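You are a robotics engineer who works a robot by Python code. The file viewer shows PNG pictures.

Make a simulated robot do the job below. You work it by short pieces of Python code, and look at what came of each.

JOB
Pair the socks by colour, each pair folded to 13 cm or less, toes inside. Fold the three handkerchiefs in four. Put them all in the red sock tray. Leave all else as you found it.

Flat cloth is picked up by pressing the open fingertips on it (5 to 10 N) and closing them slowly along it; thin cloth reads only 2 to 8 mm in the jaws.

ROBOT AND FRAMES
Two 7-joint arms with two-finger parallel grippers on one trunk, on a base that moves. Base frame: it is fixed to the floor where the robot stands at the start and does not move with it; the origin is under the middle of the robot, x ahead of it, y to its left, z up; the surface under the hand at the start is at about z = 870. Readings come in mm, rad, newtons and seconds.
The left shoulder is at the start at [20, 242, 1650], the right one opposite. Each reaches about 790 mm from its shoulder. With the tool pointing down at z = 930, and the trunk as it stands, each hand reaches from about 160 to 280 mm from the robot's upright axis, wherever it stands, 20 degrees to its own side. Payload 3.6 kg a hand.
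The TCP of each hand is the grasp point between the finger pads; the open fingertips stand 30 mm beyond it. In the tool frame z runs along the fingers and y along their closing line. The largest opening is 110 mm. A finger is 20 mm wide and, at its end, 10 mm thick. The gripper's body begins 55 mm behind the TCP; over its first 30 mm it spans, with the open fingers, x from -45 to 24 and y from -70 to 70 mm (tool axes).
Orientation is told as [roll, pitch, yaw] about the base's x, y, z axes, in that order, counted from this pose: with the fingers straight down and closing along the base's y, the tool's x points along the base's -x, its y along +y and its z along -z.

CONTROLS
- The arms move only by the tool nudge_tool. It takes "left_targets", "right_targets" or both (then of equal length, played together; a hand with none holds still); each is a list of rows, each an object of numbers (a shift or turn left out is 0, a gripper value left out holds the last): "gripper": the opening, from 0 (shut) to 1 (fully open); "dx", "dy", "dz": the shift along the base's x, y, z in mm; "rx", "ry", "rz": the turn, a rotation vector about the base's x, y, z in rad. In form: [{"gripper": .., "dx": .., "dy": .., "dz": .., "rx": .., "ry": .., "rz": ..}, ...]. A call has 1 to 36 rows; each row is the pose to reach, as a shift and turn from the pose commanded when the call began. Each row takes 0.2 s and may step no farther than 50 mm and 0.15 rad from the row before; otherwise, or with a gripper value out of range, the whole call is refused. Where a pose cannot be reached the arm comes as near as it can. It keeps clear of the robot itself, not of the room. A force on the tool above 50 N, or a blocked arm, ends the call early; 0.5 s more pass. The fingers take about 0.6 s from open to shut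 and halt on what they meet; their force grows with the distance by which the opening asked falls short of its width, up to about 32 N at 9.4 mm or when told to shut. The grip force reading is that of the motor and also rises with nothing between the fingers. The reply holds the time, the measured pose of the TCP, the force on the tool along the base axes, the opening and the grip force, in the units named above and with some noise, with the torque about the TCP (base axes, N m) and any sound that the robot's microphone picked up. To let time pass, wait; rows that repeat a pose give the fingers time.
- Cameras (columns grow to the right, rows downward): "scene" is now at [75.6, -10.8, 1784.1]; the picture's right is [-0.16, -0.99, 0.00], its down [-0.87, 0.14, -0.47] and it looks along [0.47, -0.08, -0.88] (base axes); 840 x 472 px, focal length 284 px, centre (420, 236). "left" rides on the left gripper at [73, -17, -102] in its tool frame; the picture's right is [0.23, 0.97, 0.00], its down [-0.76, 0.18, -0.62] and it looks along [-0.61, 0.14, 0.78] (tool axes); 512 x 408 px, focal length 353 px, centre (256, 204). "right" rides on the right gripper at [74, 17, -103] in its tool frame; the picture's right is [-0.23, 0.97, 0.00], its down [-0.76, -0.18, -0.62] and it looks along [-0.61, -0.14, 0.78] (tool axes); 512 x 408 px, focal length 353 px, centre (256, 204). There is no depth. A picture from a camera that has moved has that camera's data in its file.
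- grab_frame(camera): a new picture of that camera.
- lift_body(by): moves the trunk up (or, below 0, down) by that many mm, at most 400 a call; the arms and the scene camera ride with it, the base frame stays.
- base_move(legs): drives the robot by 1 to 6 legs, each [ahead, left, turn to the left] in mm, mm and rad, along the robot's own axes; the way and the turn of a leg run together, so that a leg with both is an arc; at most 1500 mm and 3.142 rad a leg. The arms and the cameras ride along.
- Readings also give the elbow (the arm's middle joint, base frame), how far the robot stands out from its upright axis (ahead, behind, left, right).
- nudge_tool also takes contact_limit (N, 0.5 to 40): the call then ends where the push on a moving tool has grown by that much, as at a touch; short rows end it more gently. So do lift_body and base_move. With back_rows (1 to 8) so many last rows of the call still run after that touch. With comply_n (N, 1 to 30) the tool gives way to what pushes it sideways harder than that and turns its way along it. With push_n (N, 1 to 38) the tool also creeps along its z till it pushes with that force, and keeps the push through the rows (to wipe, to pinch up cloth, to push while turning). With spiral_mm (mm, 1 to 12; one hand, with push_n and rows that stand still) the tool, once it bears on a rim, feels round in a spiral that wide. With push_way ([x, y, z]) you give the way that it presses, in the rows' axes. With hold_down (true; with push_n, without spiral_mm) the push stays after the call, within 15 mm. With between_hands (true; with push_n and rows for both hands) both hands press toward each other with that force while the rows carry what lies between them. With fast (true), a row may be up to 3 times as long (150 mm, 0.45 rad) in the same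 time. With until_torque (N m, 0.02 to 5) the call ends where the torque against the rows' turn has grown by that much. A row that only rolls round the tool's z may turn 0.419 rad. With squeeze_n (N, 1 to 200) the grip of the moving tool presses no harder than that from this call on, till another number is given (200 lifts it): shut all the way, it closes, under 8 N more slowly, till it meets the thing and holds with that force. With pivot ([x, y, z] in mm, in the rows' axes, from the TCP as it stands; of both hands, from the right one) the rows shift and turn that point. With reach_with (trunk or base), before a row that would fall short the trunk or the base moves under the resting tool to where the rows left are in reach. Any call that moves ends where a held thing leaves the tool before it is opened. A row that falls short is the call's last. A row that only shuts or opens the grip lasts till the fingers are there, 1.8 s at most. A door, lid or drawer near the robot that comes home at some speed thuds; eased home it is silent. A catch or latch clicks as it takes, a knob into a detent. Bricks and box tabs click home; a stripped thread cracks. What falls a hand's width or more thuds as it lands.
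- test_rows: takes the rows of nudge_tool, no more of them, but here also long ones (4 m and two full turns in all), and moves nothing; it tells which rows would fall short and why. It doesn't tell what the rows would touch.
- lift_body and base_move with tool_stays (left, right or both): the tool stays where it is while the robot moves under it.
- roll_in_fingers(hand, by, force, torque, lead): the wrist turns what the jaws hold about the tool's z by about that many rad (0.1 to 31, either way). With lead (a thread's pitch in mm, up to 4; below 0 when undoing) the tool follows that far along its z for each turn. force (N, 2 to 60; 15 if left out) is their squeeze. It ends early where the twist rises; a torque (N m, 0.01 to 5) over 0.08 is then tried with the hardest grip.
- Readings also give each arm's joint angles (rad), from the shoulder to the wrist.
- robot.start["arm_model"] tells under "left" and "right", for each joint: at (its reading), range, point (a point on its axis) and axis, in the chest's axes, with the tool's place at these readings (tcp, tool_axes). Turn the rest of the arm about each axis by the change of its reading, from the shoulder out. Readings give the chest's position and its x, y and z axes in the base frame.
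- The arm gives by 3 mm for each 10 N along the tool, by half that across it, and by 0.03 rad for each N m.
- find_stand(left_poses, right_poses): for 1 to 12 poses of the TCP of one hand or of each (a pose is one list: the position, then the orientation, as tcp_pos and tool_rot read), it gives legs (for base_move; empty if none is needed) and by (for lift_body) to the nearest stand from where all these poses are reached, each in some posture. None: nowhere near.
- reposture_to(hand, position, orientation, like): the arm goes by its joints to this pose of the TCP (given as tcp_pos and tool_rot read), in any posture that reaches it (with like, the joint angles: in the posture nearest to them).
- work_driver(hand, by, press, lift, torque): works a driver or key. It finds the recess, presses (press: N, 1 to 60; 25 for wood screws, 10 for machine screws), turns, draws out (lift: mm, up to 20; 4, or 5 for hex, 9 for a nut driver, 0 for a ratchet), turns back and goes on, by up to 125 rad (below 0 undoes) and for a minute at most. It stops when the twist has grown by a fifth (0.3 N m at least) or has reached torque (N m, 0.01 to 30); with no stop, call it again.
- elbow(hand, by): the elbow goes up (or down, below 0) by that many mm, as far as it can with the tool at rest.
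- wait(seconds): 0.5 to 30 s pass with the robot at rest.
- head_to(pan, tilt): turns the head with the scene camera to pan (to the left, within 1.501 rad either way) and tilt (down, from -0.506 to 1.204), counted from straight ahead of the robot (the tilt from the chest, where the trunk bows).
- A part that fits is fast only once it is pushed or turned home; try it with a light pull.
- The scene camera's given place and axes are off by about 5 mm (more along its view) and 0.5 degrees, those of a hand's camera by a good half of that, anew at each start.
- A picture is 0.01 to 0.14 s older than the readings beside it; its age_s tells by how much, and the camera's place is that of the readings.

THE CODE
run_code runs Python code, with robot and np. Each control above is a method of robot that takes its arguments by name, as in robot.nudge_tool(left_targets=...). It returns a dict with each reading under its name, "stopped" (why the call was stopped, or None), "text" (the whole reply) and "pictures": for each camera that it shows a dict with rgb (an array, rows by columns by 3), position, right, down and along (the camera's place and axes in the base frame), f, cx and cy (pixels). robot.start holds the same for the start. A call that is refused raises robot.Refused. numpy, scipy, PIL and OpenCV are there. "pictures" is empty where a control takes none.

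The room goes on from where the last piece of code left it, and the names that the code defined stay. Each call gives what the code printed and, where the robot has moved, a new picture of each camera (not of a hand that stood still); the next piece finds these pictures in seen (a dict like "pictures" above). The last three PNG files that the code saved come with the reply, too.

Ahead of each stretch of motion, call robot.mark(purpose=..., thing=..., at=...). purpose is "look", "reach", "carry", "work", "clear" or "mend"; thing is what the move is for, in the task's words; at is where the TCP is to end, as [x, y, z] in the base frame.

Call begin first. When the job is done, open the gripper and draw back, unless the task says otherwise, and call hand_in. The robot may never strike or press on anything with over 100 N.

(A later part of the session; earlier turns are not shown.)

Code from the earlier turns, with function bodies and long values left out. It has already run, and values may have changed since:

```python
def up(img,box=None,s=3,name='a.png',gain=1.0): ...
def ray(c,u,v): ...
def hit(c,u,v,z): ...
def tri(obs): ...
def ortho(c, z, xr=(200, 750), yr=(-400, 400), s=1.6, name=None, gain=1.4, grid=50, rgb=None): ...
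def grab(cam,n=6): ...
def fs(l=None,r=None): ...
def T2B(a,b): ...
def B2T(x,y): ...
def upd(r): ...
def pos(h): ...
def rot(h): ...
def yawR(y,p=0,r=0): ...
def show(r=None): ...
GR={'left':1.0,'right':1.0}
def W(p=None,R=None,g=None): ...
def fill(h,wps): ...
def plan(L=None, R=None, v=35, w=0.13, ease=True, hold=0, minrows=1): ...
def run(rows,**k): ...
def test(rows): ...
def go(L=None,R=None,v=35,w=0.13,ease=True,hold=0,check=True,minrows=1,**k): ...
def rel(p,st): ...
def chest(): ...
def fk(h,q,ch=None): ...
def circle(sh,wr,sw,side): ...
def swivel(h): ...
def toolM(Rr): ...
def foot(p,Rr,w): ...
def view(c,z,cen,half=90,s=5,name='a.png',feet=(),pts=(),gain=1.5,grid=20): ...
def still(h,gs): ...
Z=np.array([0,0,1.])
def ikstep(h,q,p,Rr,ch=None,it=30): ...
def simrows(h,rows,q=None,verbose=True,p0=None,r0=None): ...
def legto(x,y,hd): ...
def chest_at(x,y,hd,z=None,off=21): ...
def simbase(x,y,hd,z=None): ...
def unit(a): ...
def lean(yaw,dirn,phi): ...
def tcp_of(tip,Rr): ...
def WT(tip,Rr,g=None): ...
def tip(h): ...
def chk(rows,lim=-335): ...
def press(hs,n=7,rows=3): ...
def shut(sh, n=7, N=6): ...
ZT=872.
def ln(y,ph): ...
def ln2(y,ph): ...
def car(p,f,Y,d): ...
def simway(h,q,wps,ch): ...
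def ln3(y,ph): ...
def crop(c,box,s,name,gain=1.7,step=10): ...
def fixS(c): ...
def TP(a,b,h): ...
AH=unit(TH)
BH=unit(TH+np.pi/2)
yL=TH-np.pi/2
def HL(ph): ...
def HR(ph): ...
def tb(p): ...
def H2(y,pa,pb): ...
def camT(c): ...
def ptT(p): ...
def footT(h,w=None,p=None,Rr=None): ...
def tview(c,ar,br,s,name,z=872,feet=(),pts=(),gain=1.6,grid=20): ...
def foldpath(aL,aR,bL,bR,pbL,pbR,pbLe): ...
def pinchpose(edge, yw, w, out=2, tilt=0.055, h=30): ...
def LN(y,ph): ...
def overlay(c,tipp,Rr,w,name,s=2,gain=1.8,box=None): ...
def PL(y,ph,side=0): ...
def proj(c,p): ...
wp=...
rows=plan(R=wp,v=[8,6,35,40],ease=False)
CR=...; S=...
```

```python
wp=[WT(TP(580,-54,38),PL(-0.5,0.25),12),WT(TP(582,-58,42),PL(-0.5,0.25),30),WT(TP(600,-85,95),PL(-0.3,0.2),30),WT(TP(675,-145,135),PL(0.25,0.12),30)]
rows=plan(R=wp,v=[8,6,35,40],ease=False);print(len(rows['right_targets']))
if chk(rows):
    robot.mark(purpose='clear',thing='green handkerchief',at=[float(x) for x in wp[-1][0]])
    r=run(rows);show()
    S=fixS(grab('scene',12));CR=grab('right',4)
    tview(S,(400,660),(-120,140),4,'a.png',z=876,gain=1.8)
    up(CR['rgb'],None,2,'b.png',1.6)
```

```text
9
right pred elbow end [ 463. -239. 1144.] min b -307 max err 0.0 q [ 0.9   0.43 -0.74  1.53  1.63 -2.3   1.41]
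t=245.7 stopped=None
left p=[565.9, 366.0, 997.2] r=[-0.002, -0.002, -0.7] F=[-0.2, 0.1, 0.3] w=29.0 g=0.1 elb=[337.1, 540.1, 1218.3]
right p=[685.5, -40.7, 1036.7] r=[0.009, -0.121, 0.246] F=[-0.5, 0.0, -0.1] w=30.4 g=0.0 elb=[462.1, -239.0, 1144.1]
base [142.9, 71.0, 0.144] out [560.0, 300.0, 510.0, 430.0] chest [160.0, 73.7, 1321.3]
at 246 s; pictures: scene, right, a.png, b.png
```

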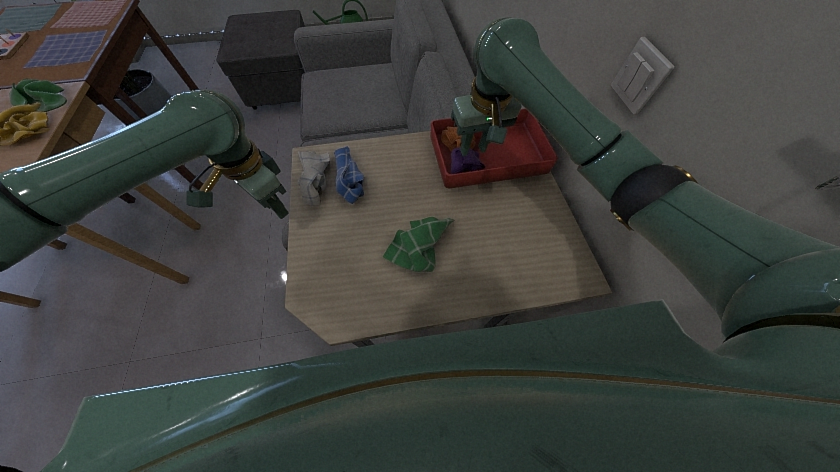

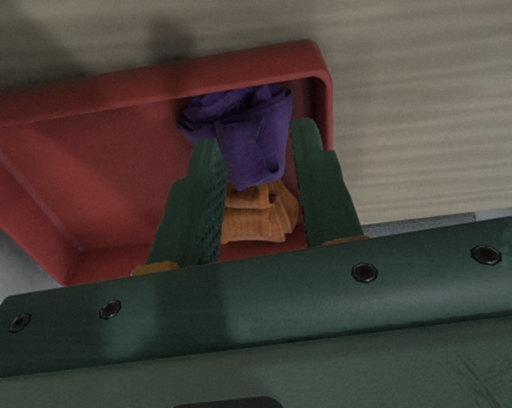

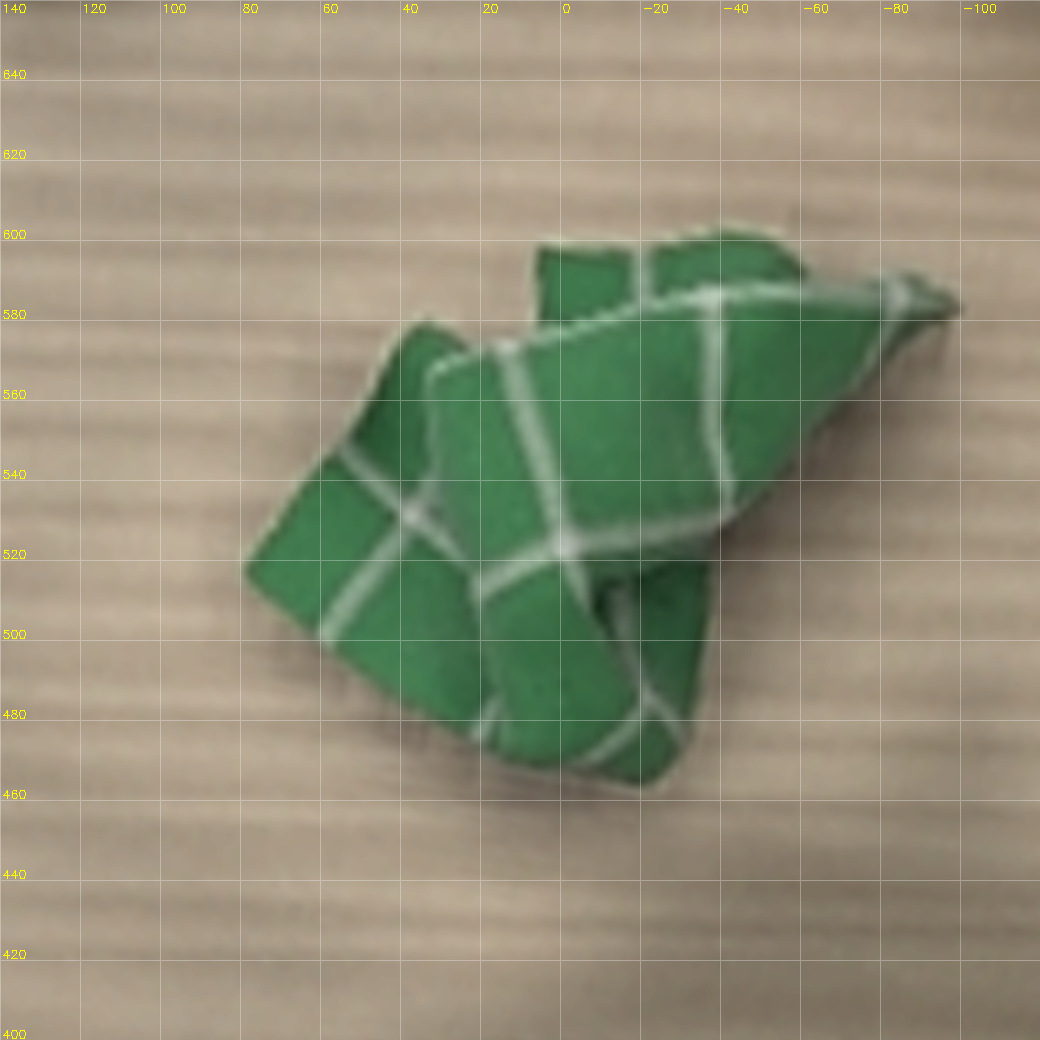

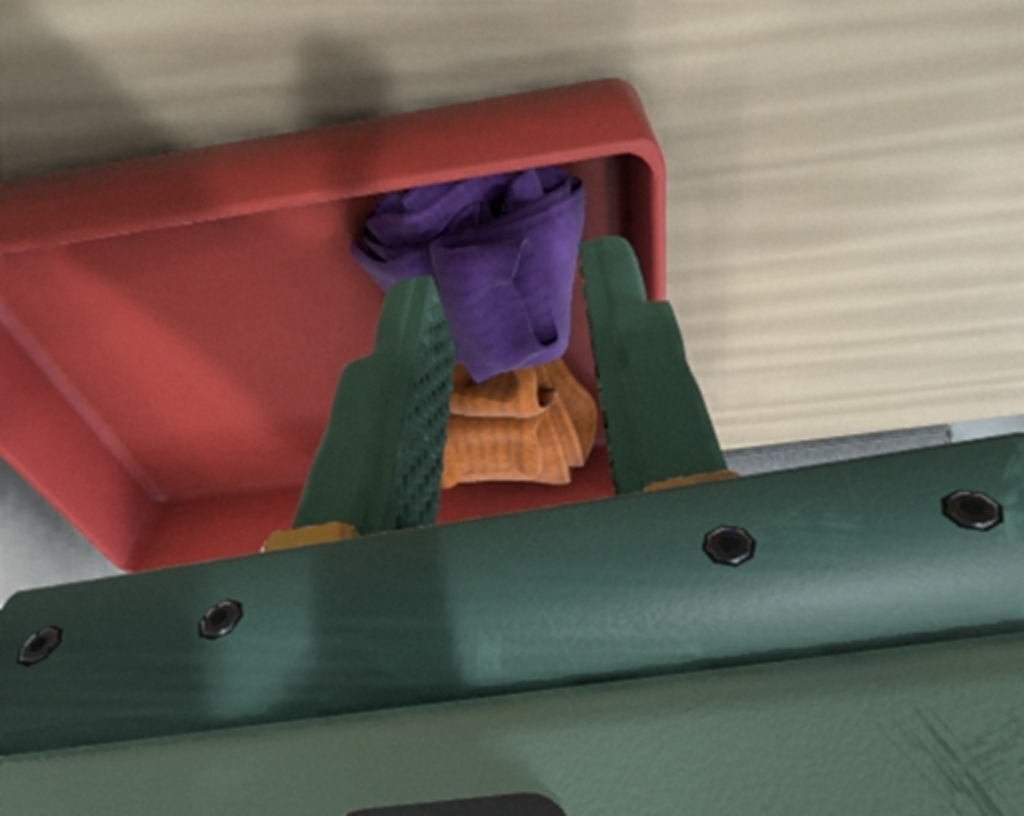

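```python
show()
def pinch2(edge,yw,sg,w,out=2,tilt=0.055,h=30):
    d=sg*unit(yw+np.pi/2);p=np.r_[T2B(*edge),ZT+h]+d*(w/2-out)
    return p,lean(yw,-d,tilt),d
p1,R1,d1=pinch2((598,-6),yL,-1,22,out=2,tilt=0.05,h=52)
wp=[WT(TP(598,100,95),yawR(-1.1),24),WT(p1+Z*12+BH*15,R1,22),WT(p1,R1,22)]
rows=plan(L=wp,v=40);print(len(rows['left_targets']))
if chk(rows):
    robot.mark(purpose='reach',thing='green handkerchief',at=[float(x) for x in tcp_of(p1-Z*52,R1)])
    r=run(rows);show()
    S=fixS(grab('scene',6));CL=grab('left',6)
    tview(CL,(530,640),(-60,50),9,'a.png',z=874,gain=1.6,grid=10,feet=[footT('left')])
    up(CL['rgb'],None,2,'b.png',1.5)
```

```text
t=245.7 stopped=None
left p=[565.9, 366.0, 997.2] r=[-0.002, -0.002, -0.7] F=[-0.2, 0.1, 0.3] w=29.0 g=0.1 elb=[337.1, 540.1, 1218.3]
right p=[685.5, -40.7, 1036.7] r=[0.009, -0.121, 0.246] F=[-0.5, 0.0, -0.1] w=30.4 g=0.0 elb=[462.1, -239.0, 1144.1]
base [142.9, 71.0, 0.144] out [560.0, 300.0, 510.0, 430.0] chest [160.0, 73.7, 1321.3]
9
t=248.0 stopped=None
left p=[584.2, 83.8, 953.7] r=[-0.047, 0.005, -1.423] F=[-0.4, 0.4, 0.4] w=23.0 g=0.1 elb=[423.9, 317.0, 1181.1]
right p=[685.4, -40.7, 1036.5] r=[0.007, -0.121, 0.244] F=[-0.3, 0.0, -0.1] w=30.4 g=0.0 elb=[462.1, -239.0, 1143.0]
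base [142.9, 71.0, 0.144] out [560.0, 300.0, 300.0, 430.0] chest [160.2, 73.6, 1321.4]
at 248 s; pictures: scene, left, a.png, b.png
```

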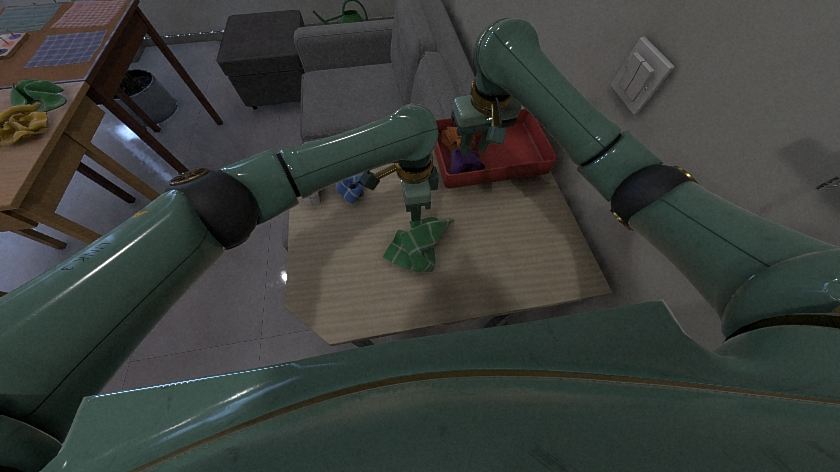

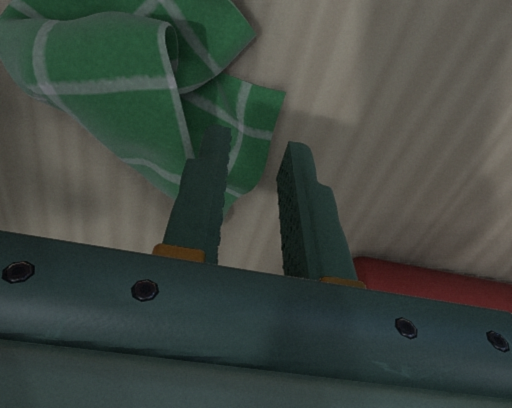

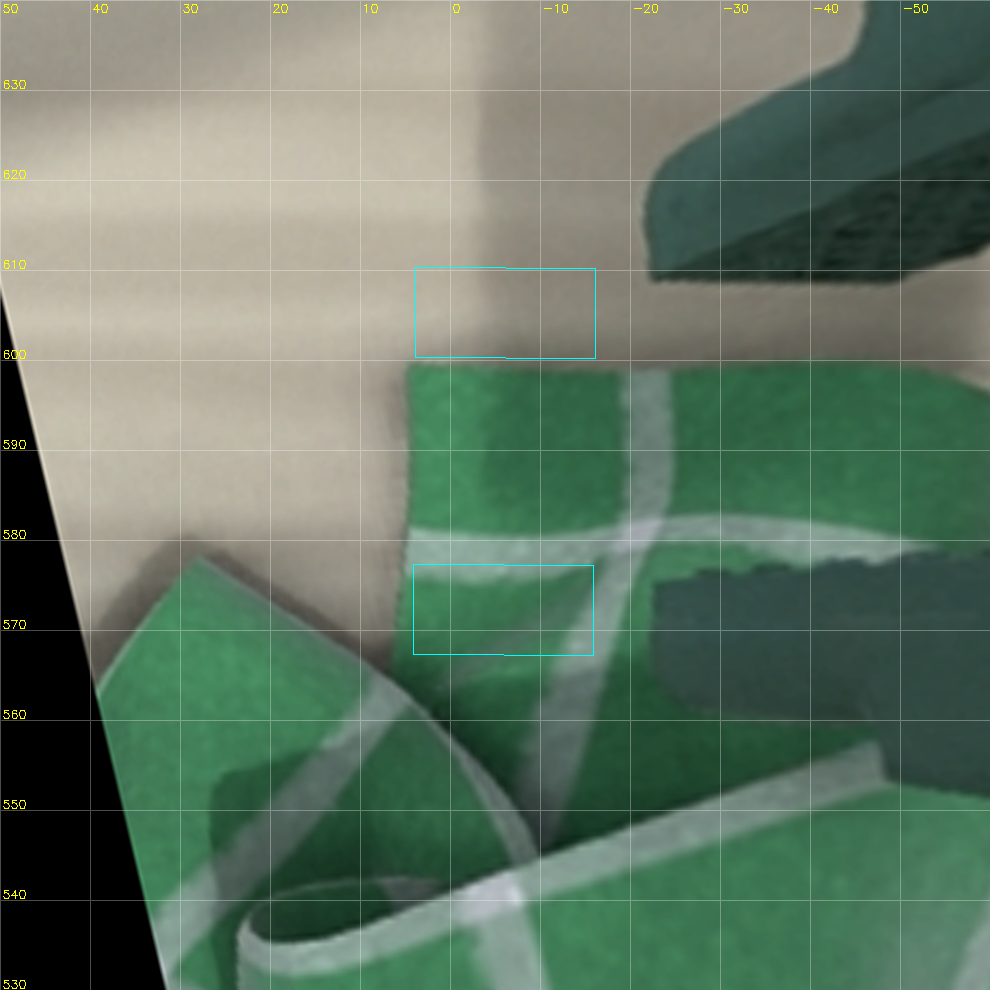

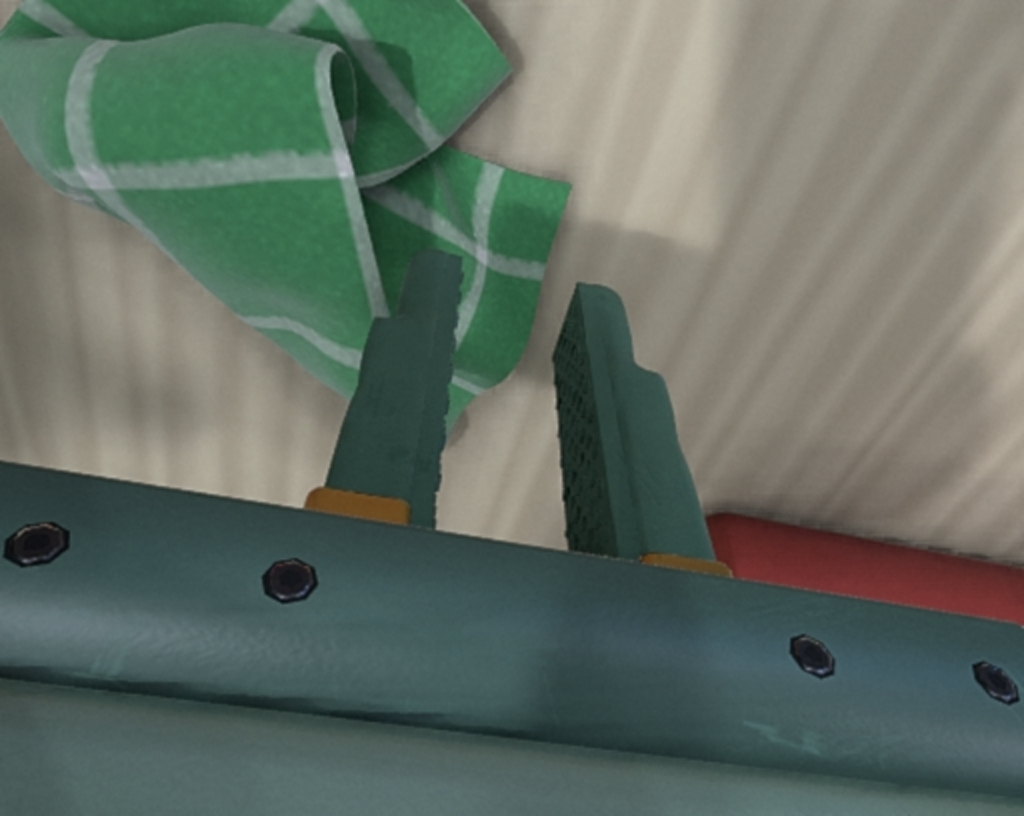

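```python
p1b=p1-Z*50+AH*2
robot.mark(purpose='reach',thing='green handkerchief',at=[float(x) for x in tcp_of(p1b,R1)])
r=go(L=[WT(p1b,R1,22)],v=22)
press(['left'],n=7,rows=4)
r=shut({'left':d1*8},N=4)
CL=grab('left',4);up(CL['rgb'],None,2,'b.png',1.5)
```

```text
press [([586.8, 84.2, 899.7], [-0.7, 1.6, 10.0])] 250.1
shut [([579.6, 82.4, 901.1], [1.5, 0.0, 6.5], 7.6, 7.4)] 251.3
at 251 s; pictures: scene, left, b.png
```

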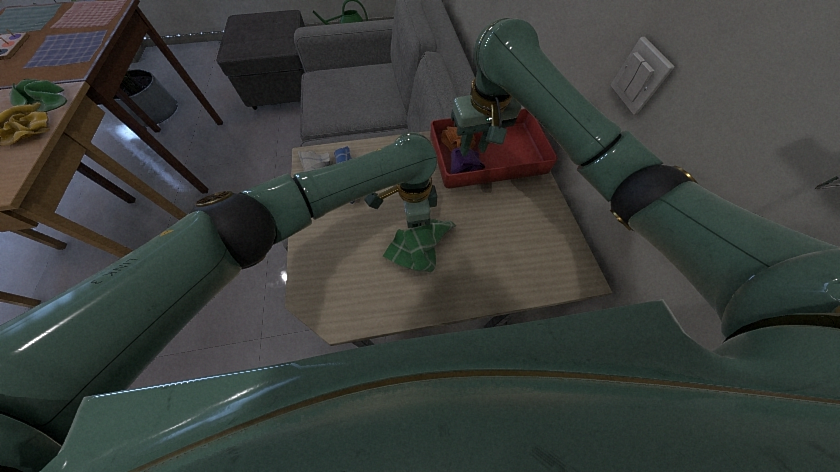

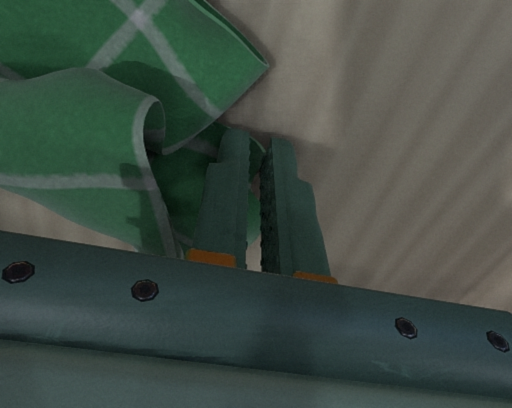

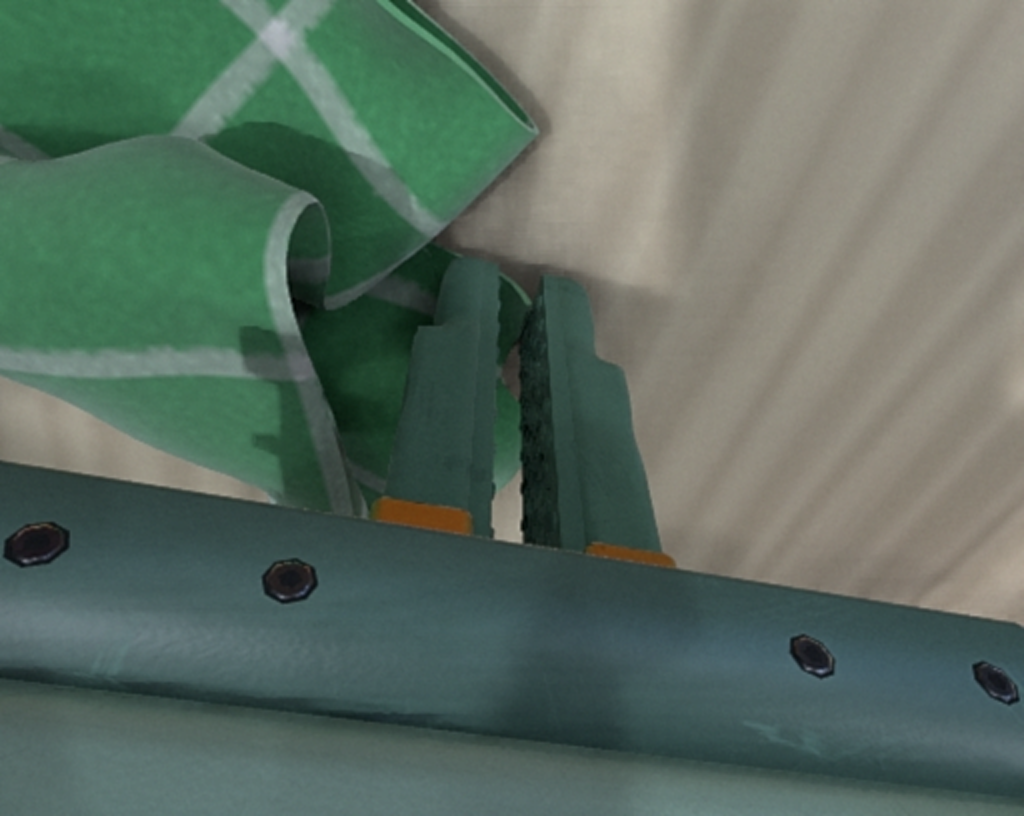

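```python
r=upd(robot.wait(seconds=0.5));show();print(GR)
CL=grab('left',4);crop(CL,(190,100,330,240),7,'b.png',1.9)
```

```text
t=251.8 stopped=None
left p=[579.6, 82.4, 901.1] r=[-0.052, -0.005, -1.415] F=[1.7, 0.3, 6.6] w=7.6 g=7.4 elb=[410.0, 303.0, 1156.0]
right p=[685.1, -40.8, 1036.8] r=[0.007, -0.122, 0.244] F=[-0.3, 0.1, -0.2] w=30.4 g=0.0 elb=[461.9, -240.0, 1143.1]
base [142.9, 71.0, 0.144] out [560.0, 300.0, 300.0, 430.0] chest [160.1, 73.6, 1321.5]
{'left': 0.0, 'right': 0.2727272727272727}
at 252 s; pictures: scene, b.png
```

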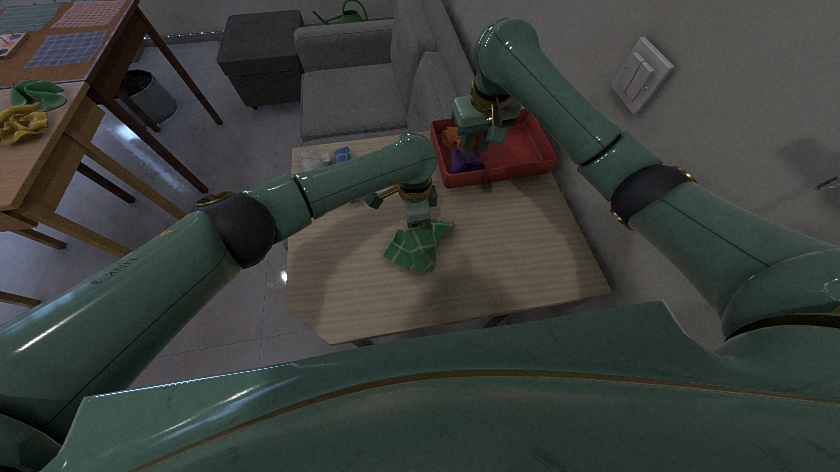

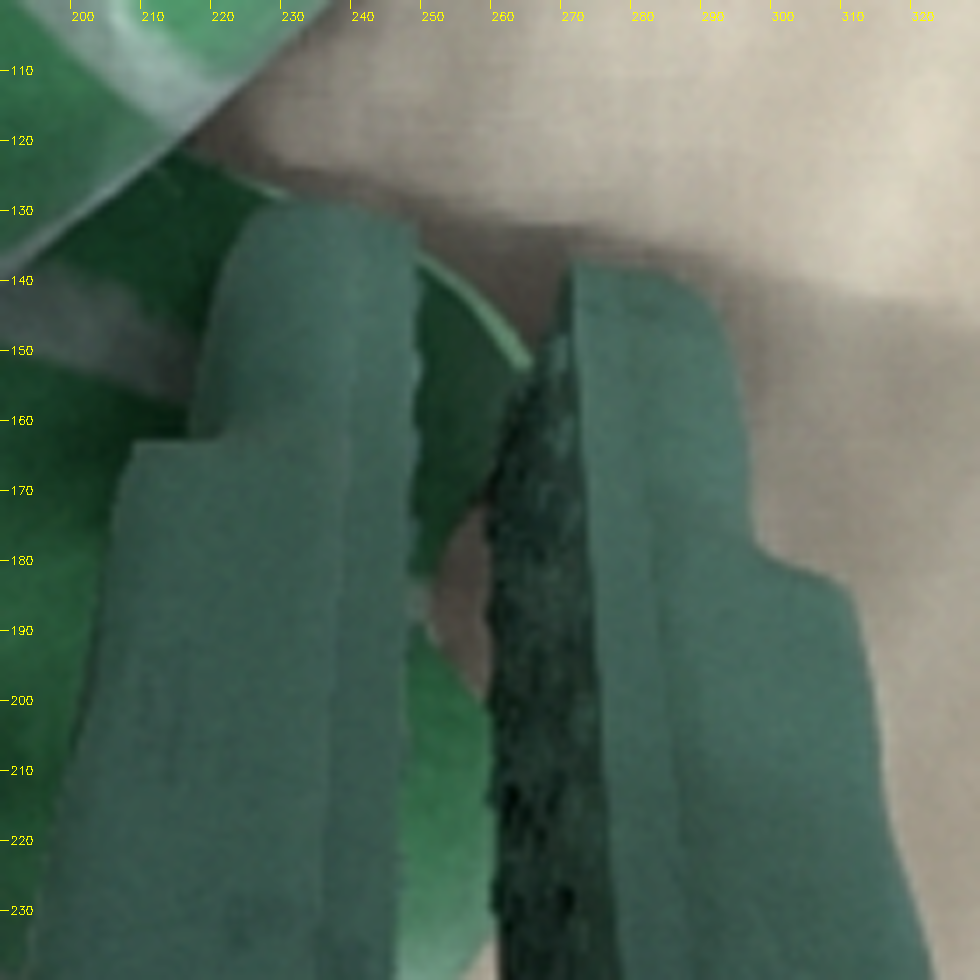

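```python
robot.mark(purpose='reach',thing='green handkerchief',at=[float(x) for x in pos('left')])
sft=d1*2
r=run({'left_targets':[dict(dx=float(sft[0]*f),dy=float(sft[1]*f),gripper=0.0) for f in (0.5,1,1)]},push_n=5);print(r['text'][:600]);show()
CL=grab('left',4);crop(CL,(190,100,330,240),7,'b.png',1.9)
```

```text
t: 252.8
left_tcp_pos: [577.5, 82.3, 901.3]
left_tool_rot: [-0.052, -0.005, -1.415]
left_force: [1.0, -0.7, 6.2]
left_ft_torque: [-0.07, -0.01, 0.01]
left_gripper_width: 7.4
left_grasp_force: 5.5
left_joint angles: [1.052, -0.066, -1.471, 1.044, 1.576, -1.703, 0.079]
left_elbow: [410.1, 305.0, 1156.2]
right_tcp_pos: [685.1, -40.9, 1036.8]
right_tool_rot: [0.007, -0.122, 0.244]
right_force: [-0.4, -0.2, -0.2]
right_ft_torque: [0.03, -0.05, 0.0]
right_gripper_width: 30.4
right_grasp_force: 0.1
right_joint angles: [0.901, 0.431, -0.74, 1.539, 1.634, -2.297, 1.415]
right_elbow: [461.9, -240.0, 114
t=252.8 stopped=None
left p=[577.5, 82.3, 901.3] r=[-0.052, -0.005, -1.415] F=[1.0, -0.7, 6.2] w=7.4 g=5.5 elb=[410.1, 305.0, 1156.2]
right p=[685.1, -40.9, 1036.8] r=[0.007, -0.122, 0.244] F=[-0.4, -0.2, -0.2] w=30.4 g=0.1 elb=[461.9, -240.0, 1143.1]
base [142.9, 71.0, 0.144] out [560.0, 300.0, 300.0, 430.0] chest [160.2, 73.5, 1321.5]
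at 253 s; pictures: scene, b.png
```

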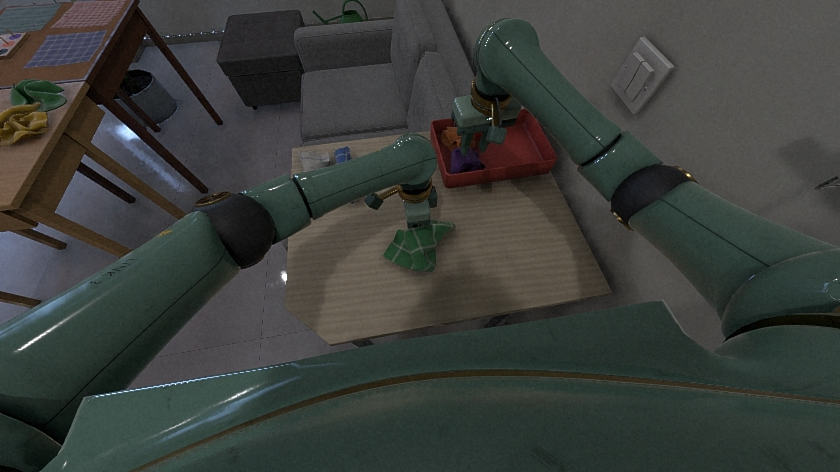

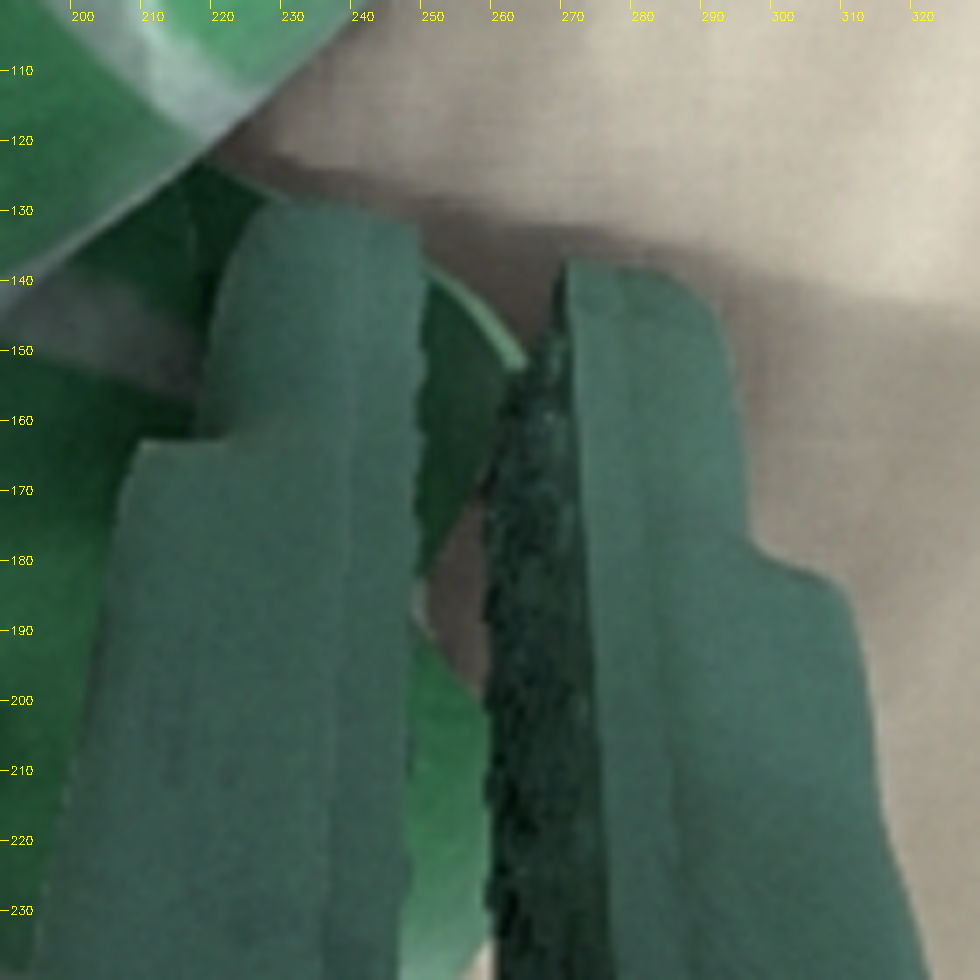

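```python
t0=tip('left');print(tb(t0))
R1=yawR(yL)
robot.mark(purpose='mend',thing='green handkerchief',at=[float(x) for x in pos('left')])
r=go(L=[WT(t0+Z*4+AH*1,R1,14),WT(t0+Z*3+AH*2,R1,20)],v=3,ease=False);show()
CL=grab('left',4);crop(CL,(170,80,330,240),6,'b.png',1.9)
tview(CL,(530,640),(-60,50),9,'a.png',z=873,gain=1.6,grid=10,feet=[footT('left')])
```

```text
[582.  -7.  -1.]
t=253.6 stopped=None
left p=[577.2, 82.7, 902.1] r=[0.0, 0.007, -1.414] F=[-0.4, -0.1, 0.6] w=20.2 g=0.0 elb=[410.0, 309.9, 1154.9]
right p=[685.3, -40.9, 1036.8] r=[0.007, -0.121, 0.244] F=[-0.3, 0.1, -0.2] w=30.4 g=0.1 elb=[462.1, -239.9, 1144.0]
base [142.9, 71.0, 0.144] out [560.0, 300.0, 300.0, 430.0] chest [160.6, 73.5, 1321.2]
at 254 s; pictures: scene, left, b.png, a.png
```

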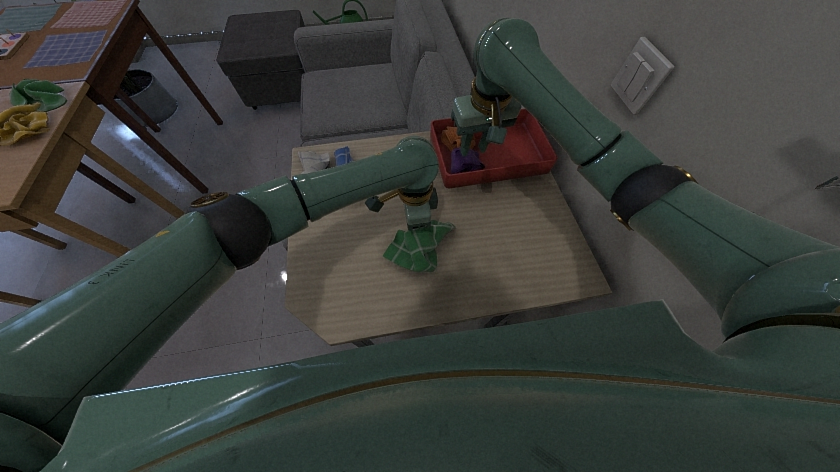

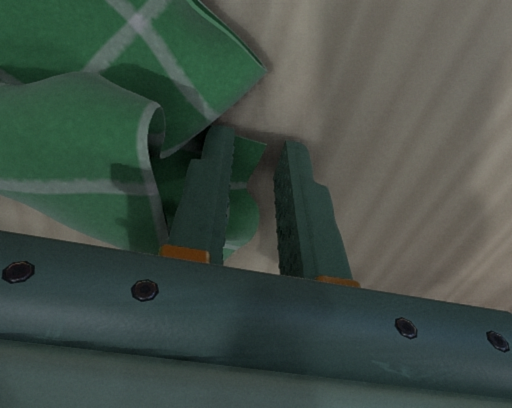

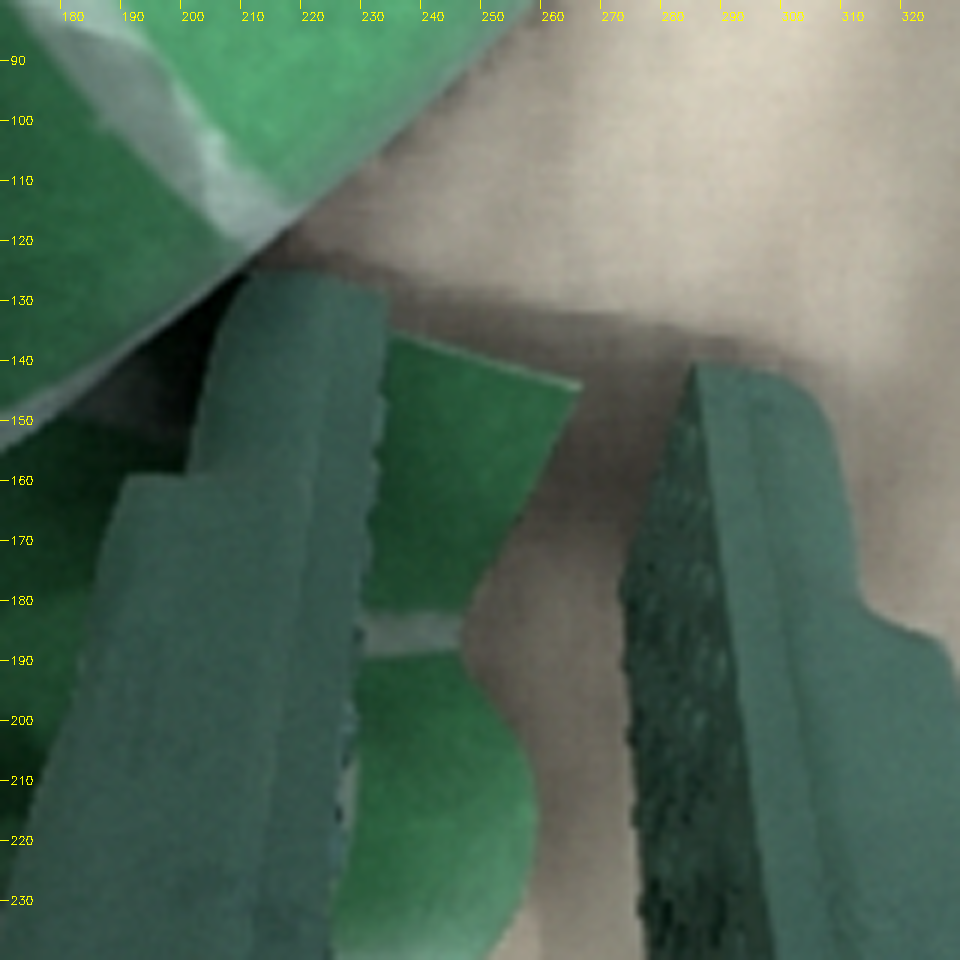

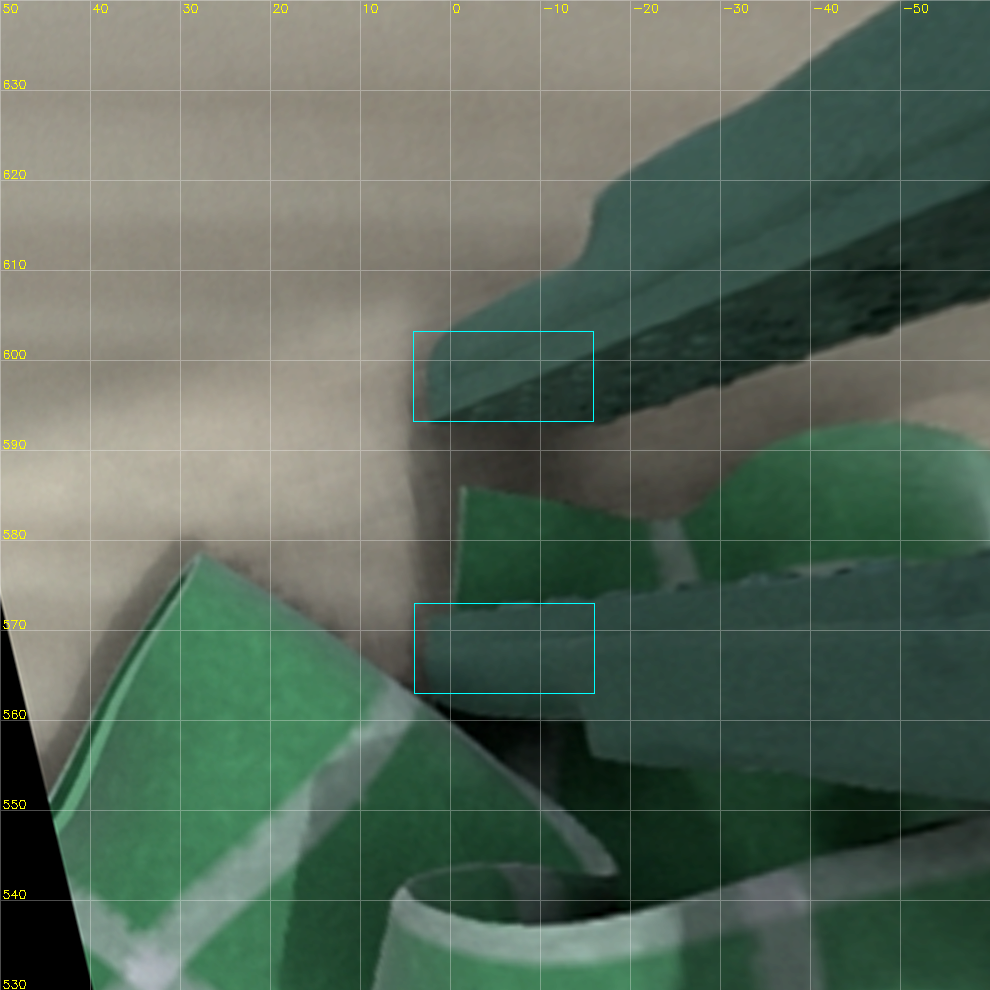

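```python
t0=tip('left')
robot.mark(purpose='mend',thing='green handkerchief',at=[float(x) for x in pos('left')-AH*14-BH*6])
r=go(L=[WT(t0+Z*5-AH*2-BH*2,R1,21),WT(t0+Z*4-AH*6-BH*6,R1,21),WT(t0-Z*1-AH*6-BH*6,R1,21)],v=8,ease=False)
press(['left'],n=7,rows=3)
CL=grab('left',3);crop(CL,(170,80,330,240),6,'a.png',1.9)
r=shut({'left':d1*8},N=3)
CL=grab('left',3);crop(CL,(170,80,330,240),6,'b.png',1.9)
```

```text
press [([572.5, 76.2, 901.0], [0.0, 1.3, 6.9])] 255.2
shut [([566.0, 74.4, 901.3], [1.7, 0.5, 8.6], 7.8, 3.4)] 256.2
at 256 s; pictures: scene, left, a.png, b.png
```

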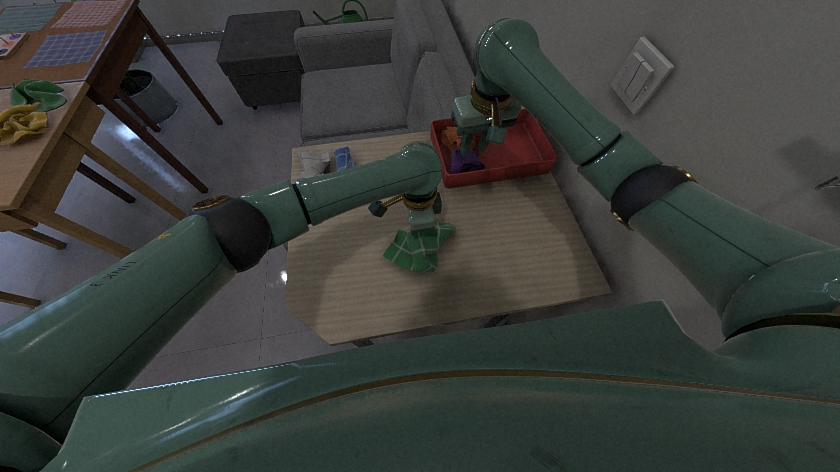

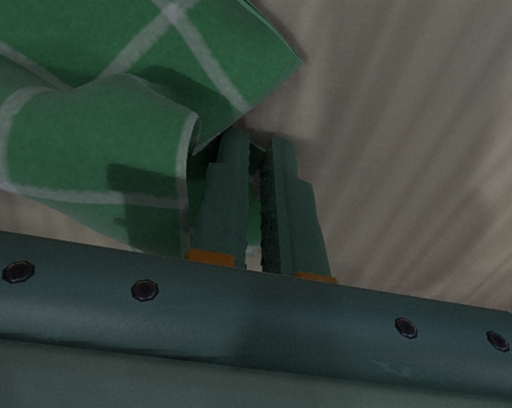

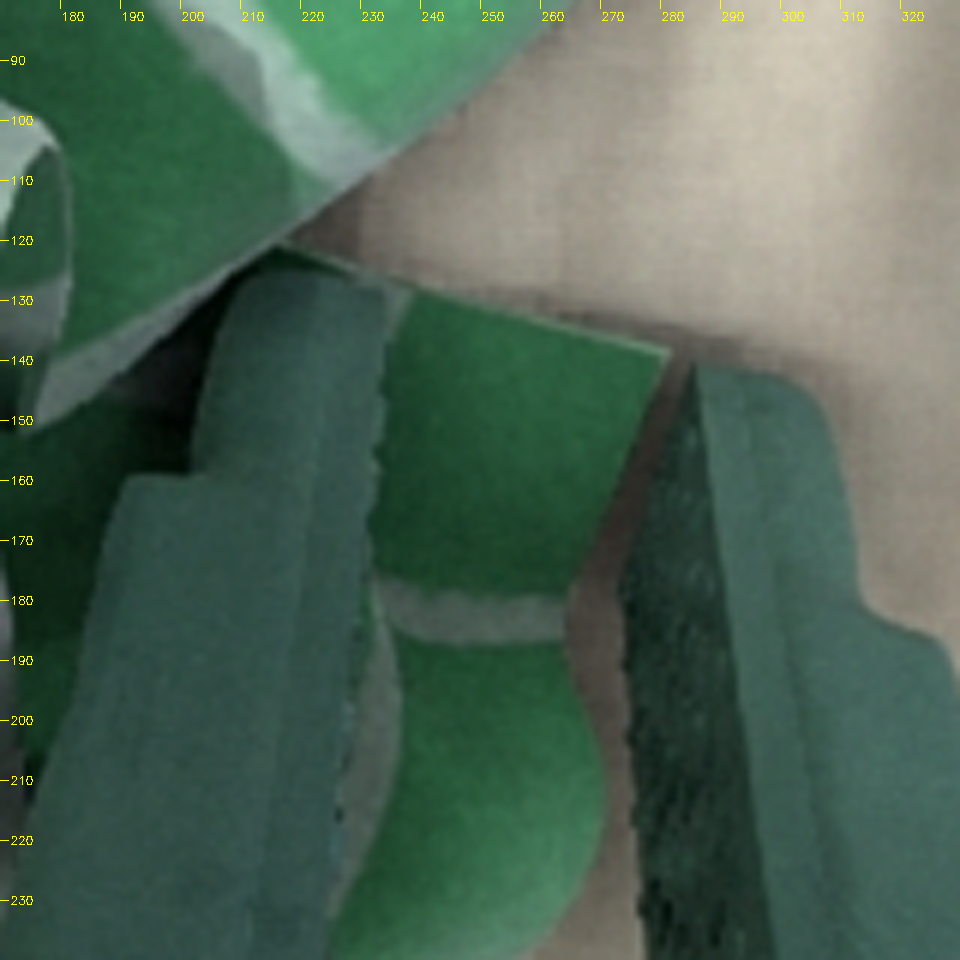

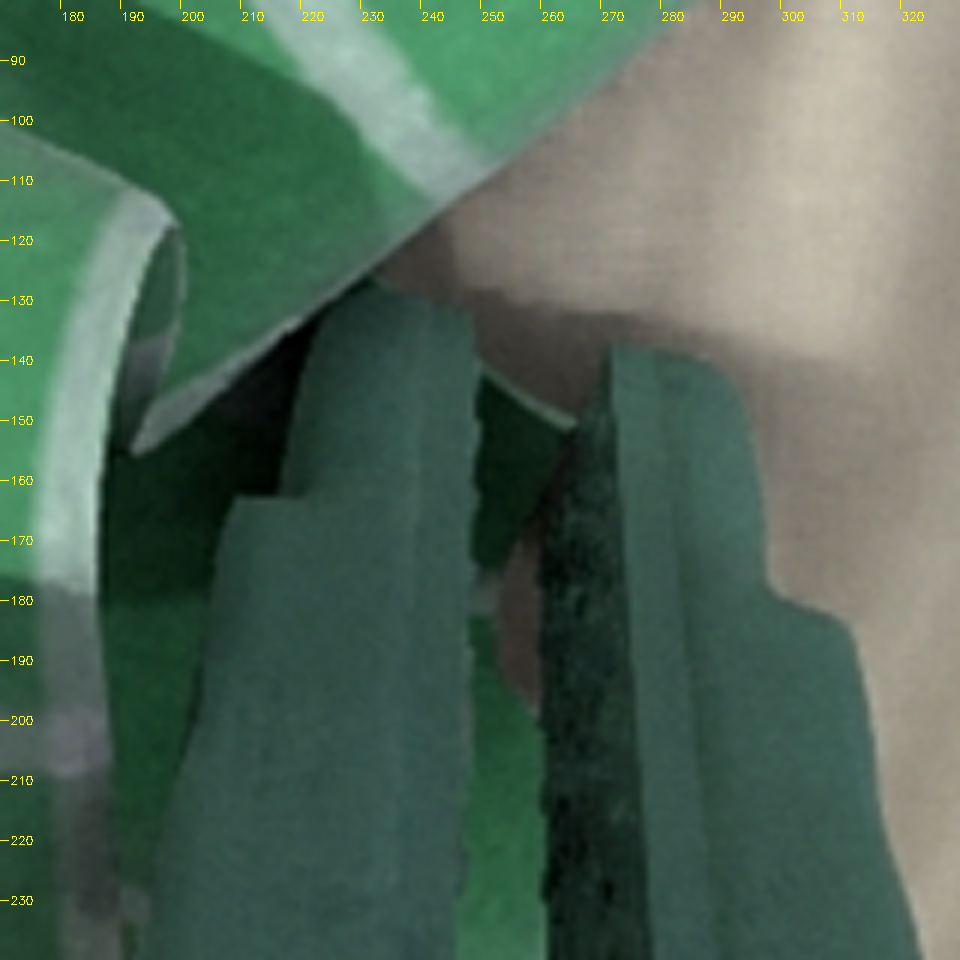

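```python
print(r['text'])
print({k:v for k,v in r.items() if k not in ('text','pictures') and k not in robot.start})
tview(CL,(510,620),(-70,40),9,'a.png',z=873,gain=1.8,grid=10,feet=[footT('left')])
up(CL['rgb'],None,2,'b.png',1.6)
```

```text
t: 256.2
left_tcp_pos: [566.0, 74.4, 901.3]
left_tool_rot: [0.0, -0.005, -1.424]
left_force: [1.7, 0.5, 8.6]
left_ft_torque: [-0.05, -0.04, 0.02]
left_gripper_width: 7.8
left_grasp_force: 3.4
left_joint angles: [1.042, -0.049, -1.503, 1.14, 1.517, -1.693, 0.155]
left_elbow: [407.8, 310.0, 1151.0]
right_tcp_pos: [685.1, -40.8, 1036.8]
right_tool_rot: [0.007, -0.122, 0.244]
right_force: [-0.2, 0.0, -0.3]
right_ft_torque: [0.01, -0.03, 0.0]
right_gripper_width: 30.4
right_grasp_force: 0.2
right_joint angles: [0.901, 0.431, -0.74, 1.539, 1.632, -2.297, 1.415]
right_elbow: [461.9, -240.0, 1143.2]
left joints allow a turn about the tool's z of: [3.142, -2.793]
trunk travel left (down, up): [-435.0, 328.0]
robot x, y, heading: [143.0, 71.0, 0.144]
stands out: [560.0, 300.0, 300.0, 430.0]
chest position: [160.3, 73.7, 1321.3]
chest axes: [[0.9876, 0.1474, -0.0542], [-0.1477, 0.989, 0.0], [0.0536, 0.008, 0.9985]]
head pan, tilt: [-0.164, 1.077]
{"left joints allow a turn about the tool's z of": [3.142, -2.793]}
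at 256 s; pictures: a.png, b.png
```

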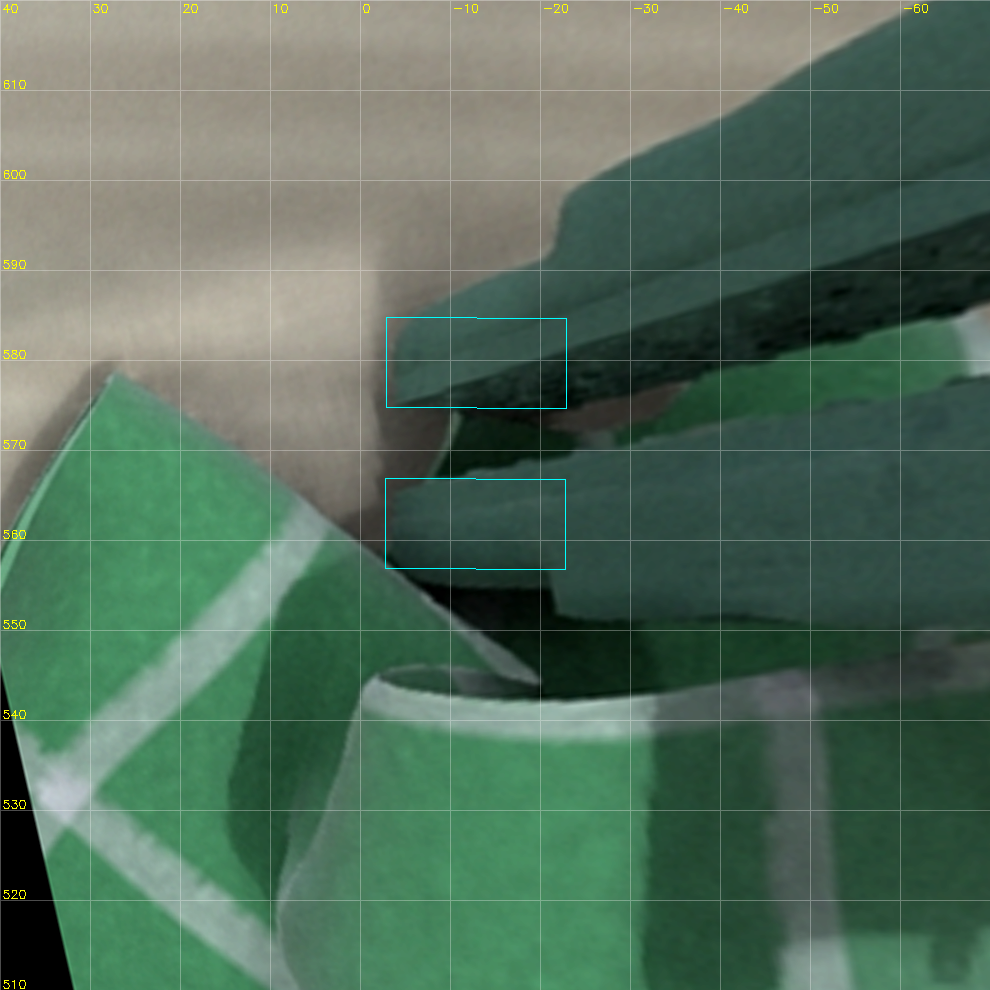

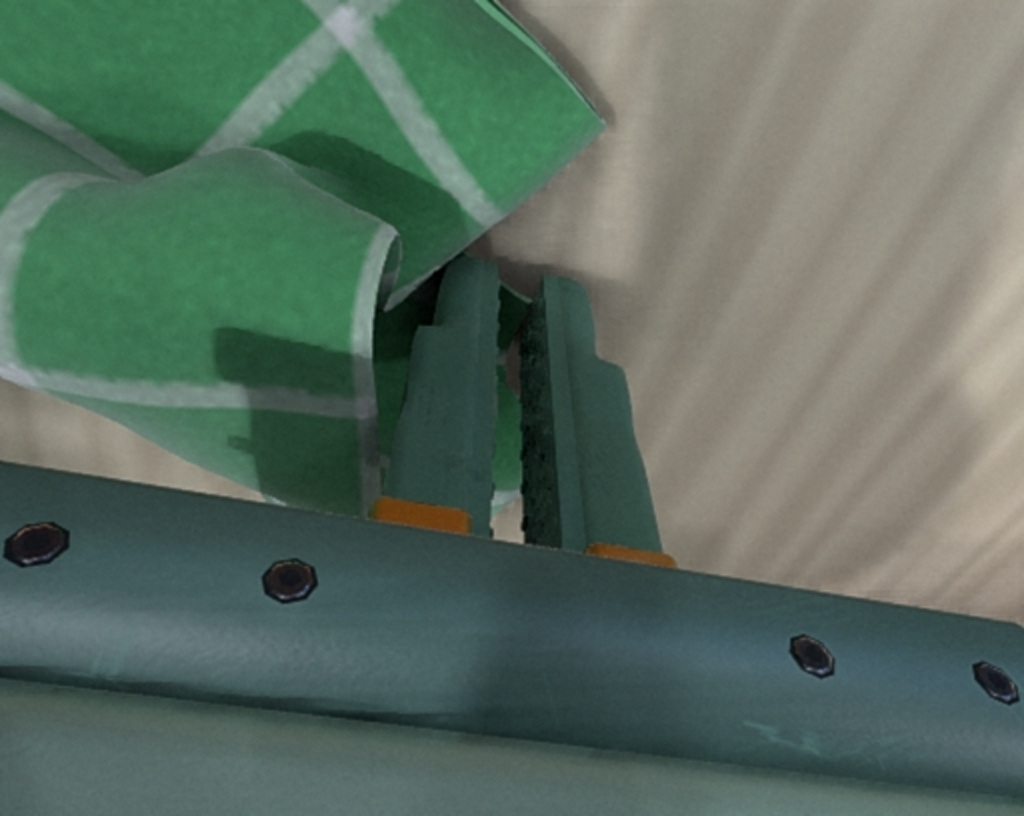

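```python
robot.mark(purpose='mend',thing='green handkerchief',at=[float(x) for x in pos('left')+AH*4])
sft=AH*4
r=run({'left_targets':[dict(dx=float(sft[0]*f),dy=float(sft[1]*f),dz=0.4*f,gripper=0.0) for f in (0.4,0.8,1)]},squeeze_n=200);show()
CL=grab('left',3);crop(CL,(170,80,330,240),6,'b.png',1.9)
```

```text
t=257.2 stopped=None
left p=[568.2, 74.8, 901.1] r=[-0.004, -0.007, -1.426] F=[-2.0, 0.0, 5.9] w=1.8 g=20.3 elb=[408.1, 309.1, 1151.9]
right p=[684.7, -40.9, 1037.0] r=[0.007, -0.122, 0.244] F=[-0.2, 0.0, -0.1] w=30.4 g=0.0 elb=[461.9, -240.0, 1143.2]
base [142.9, 71.0, 0.144] out [560.0, 300.0, 300.0, 430.0] chest [159.8, 73.4, 1321.3]
at 257 s; pictures: scene, left, b.png
```

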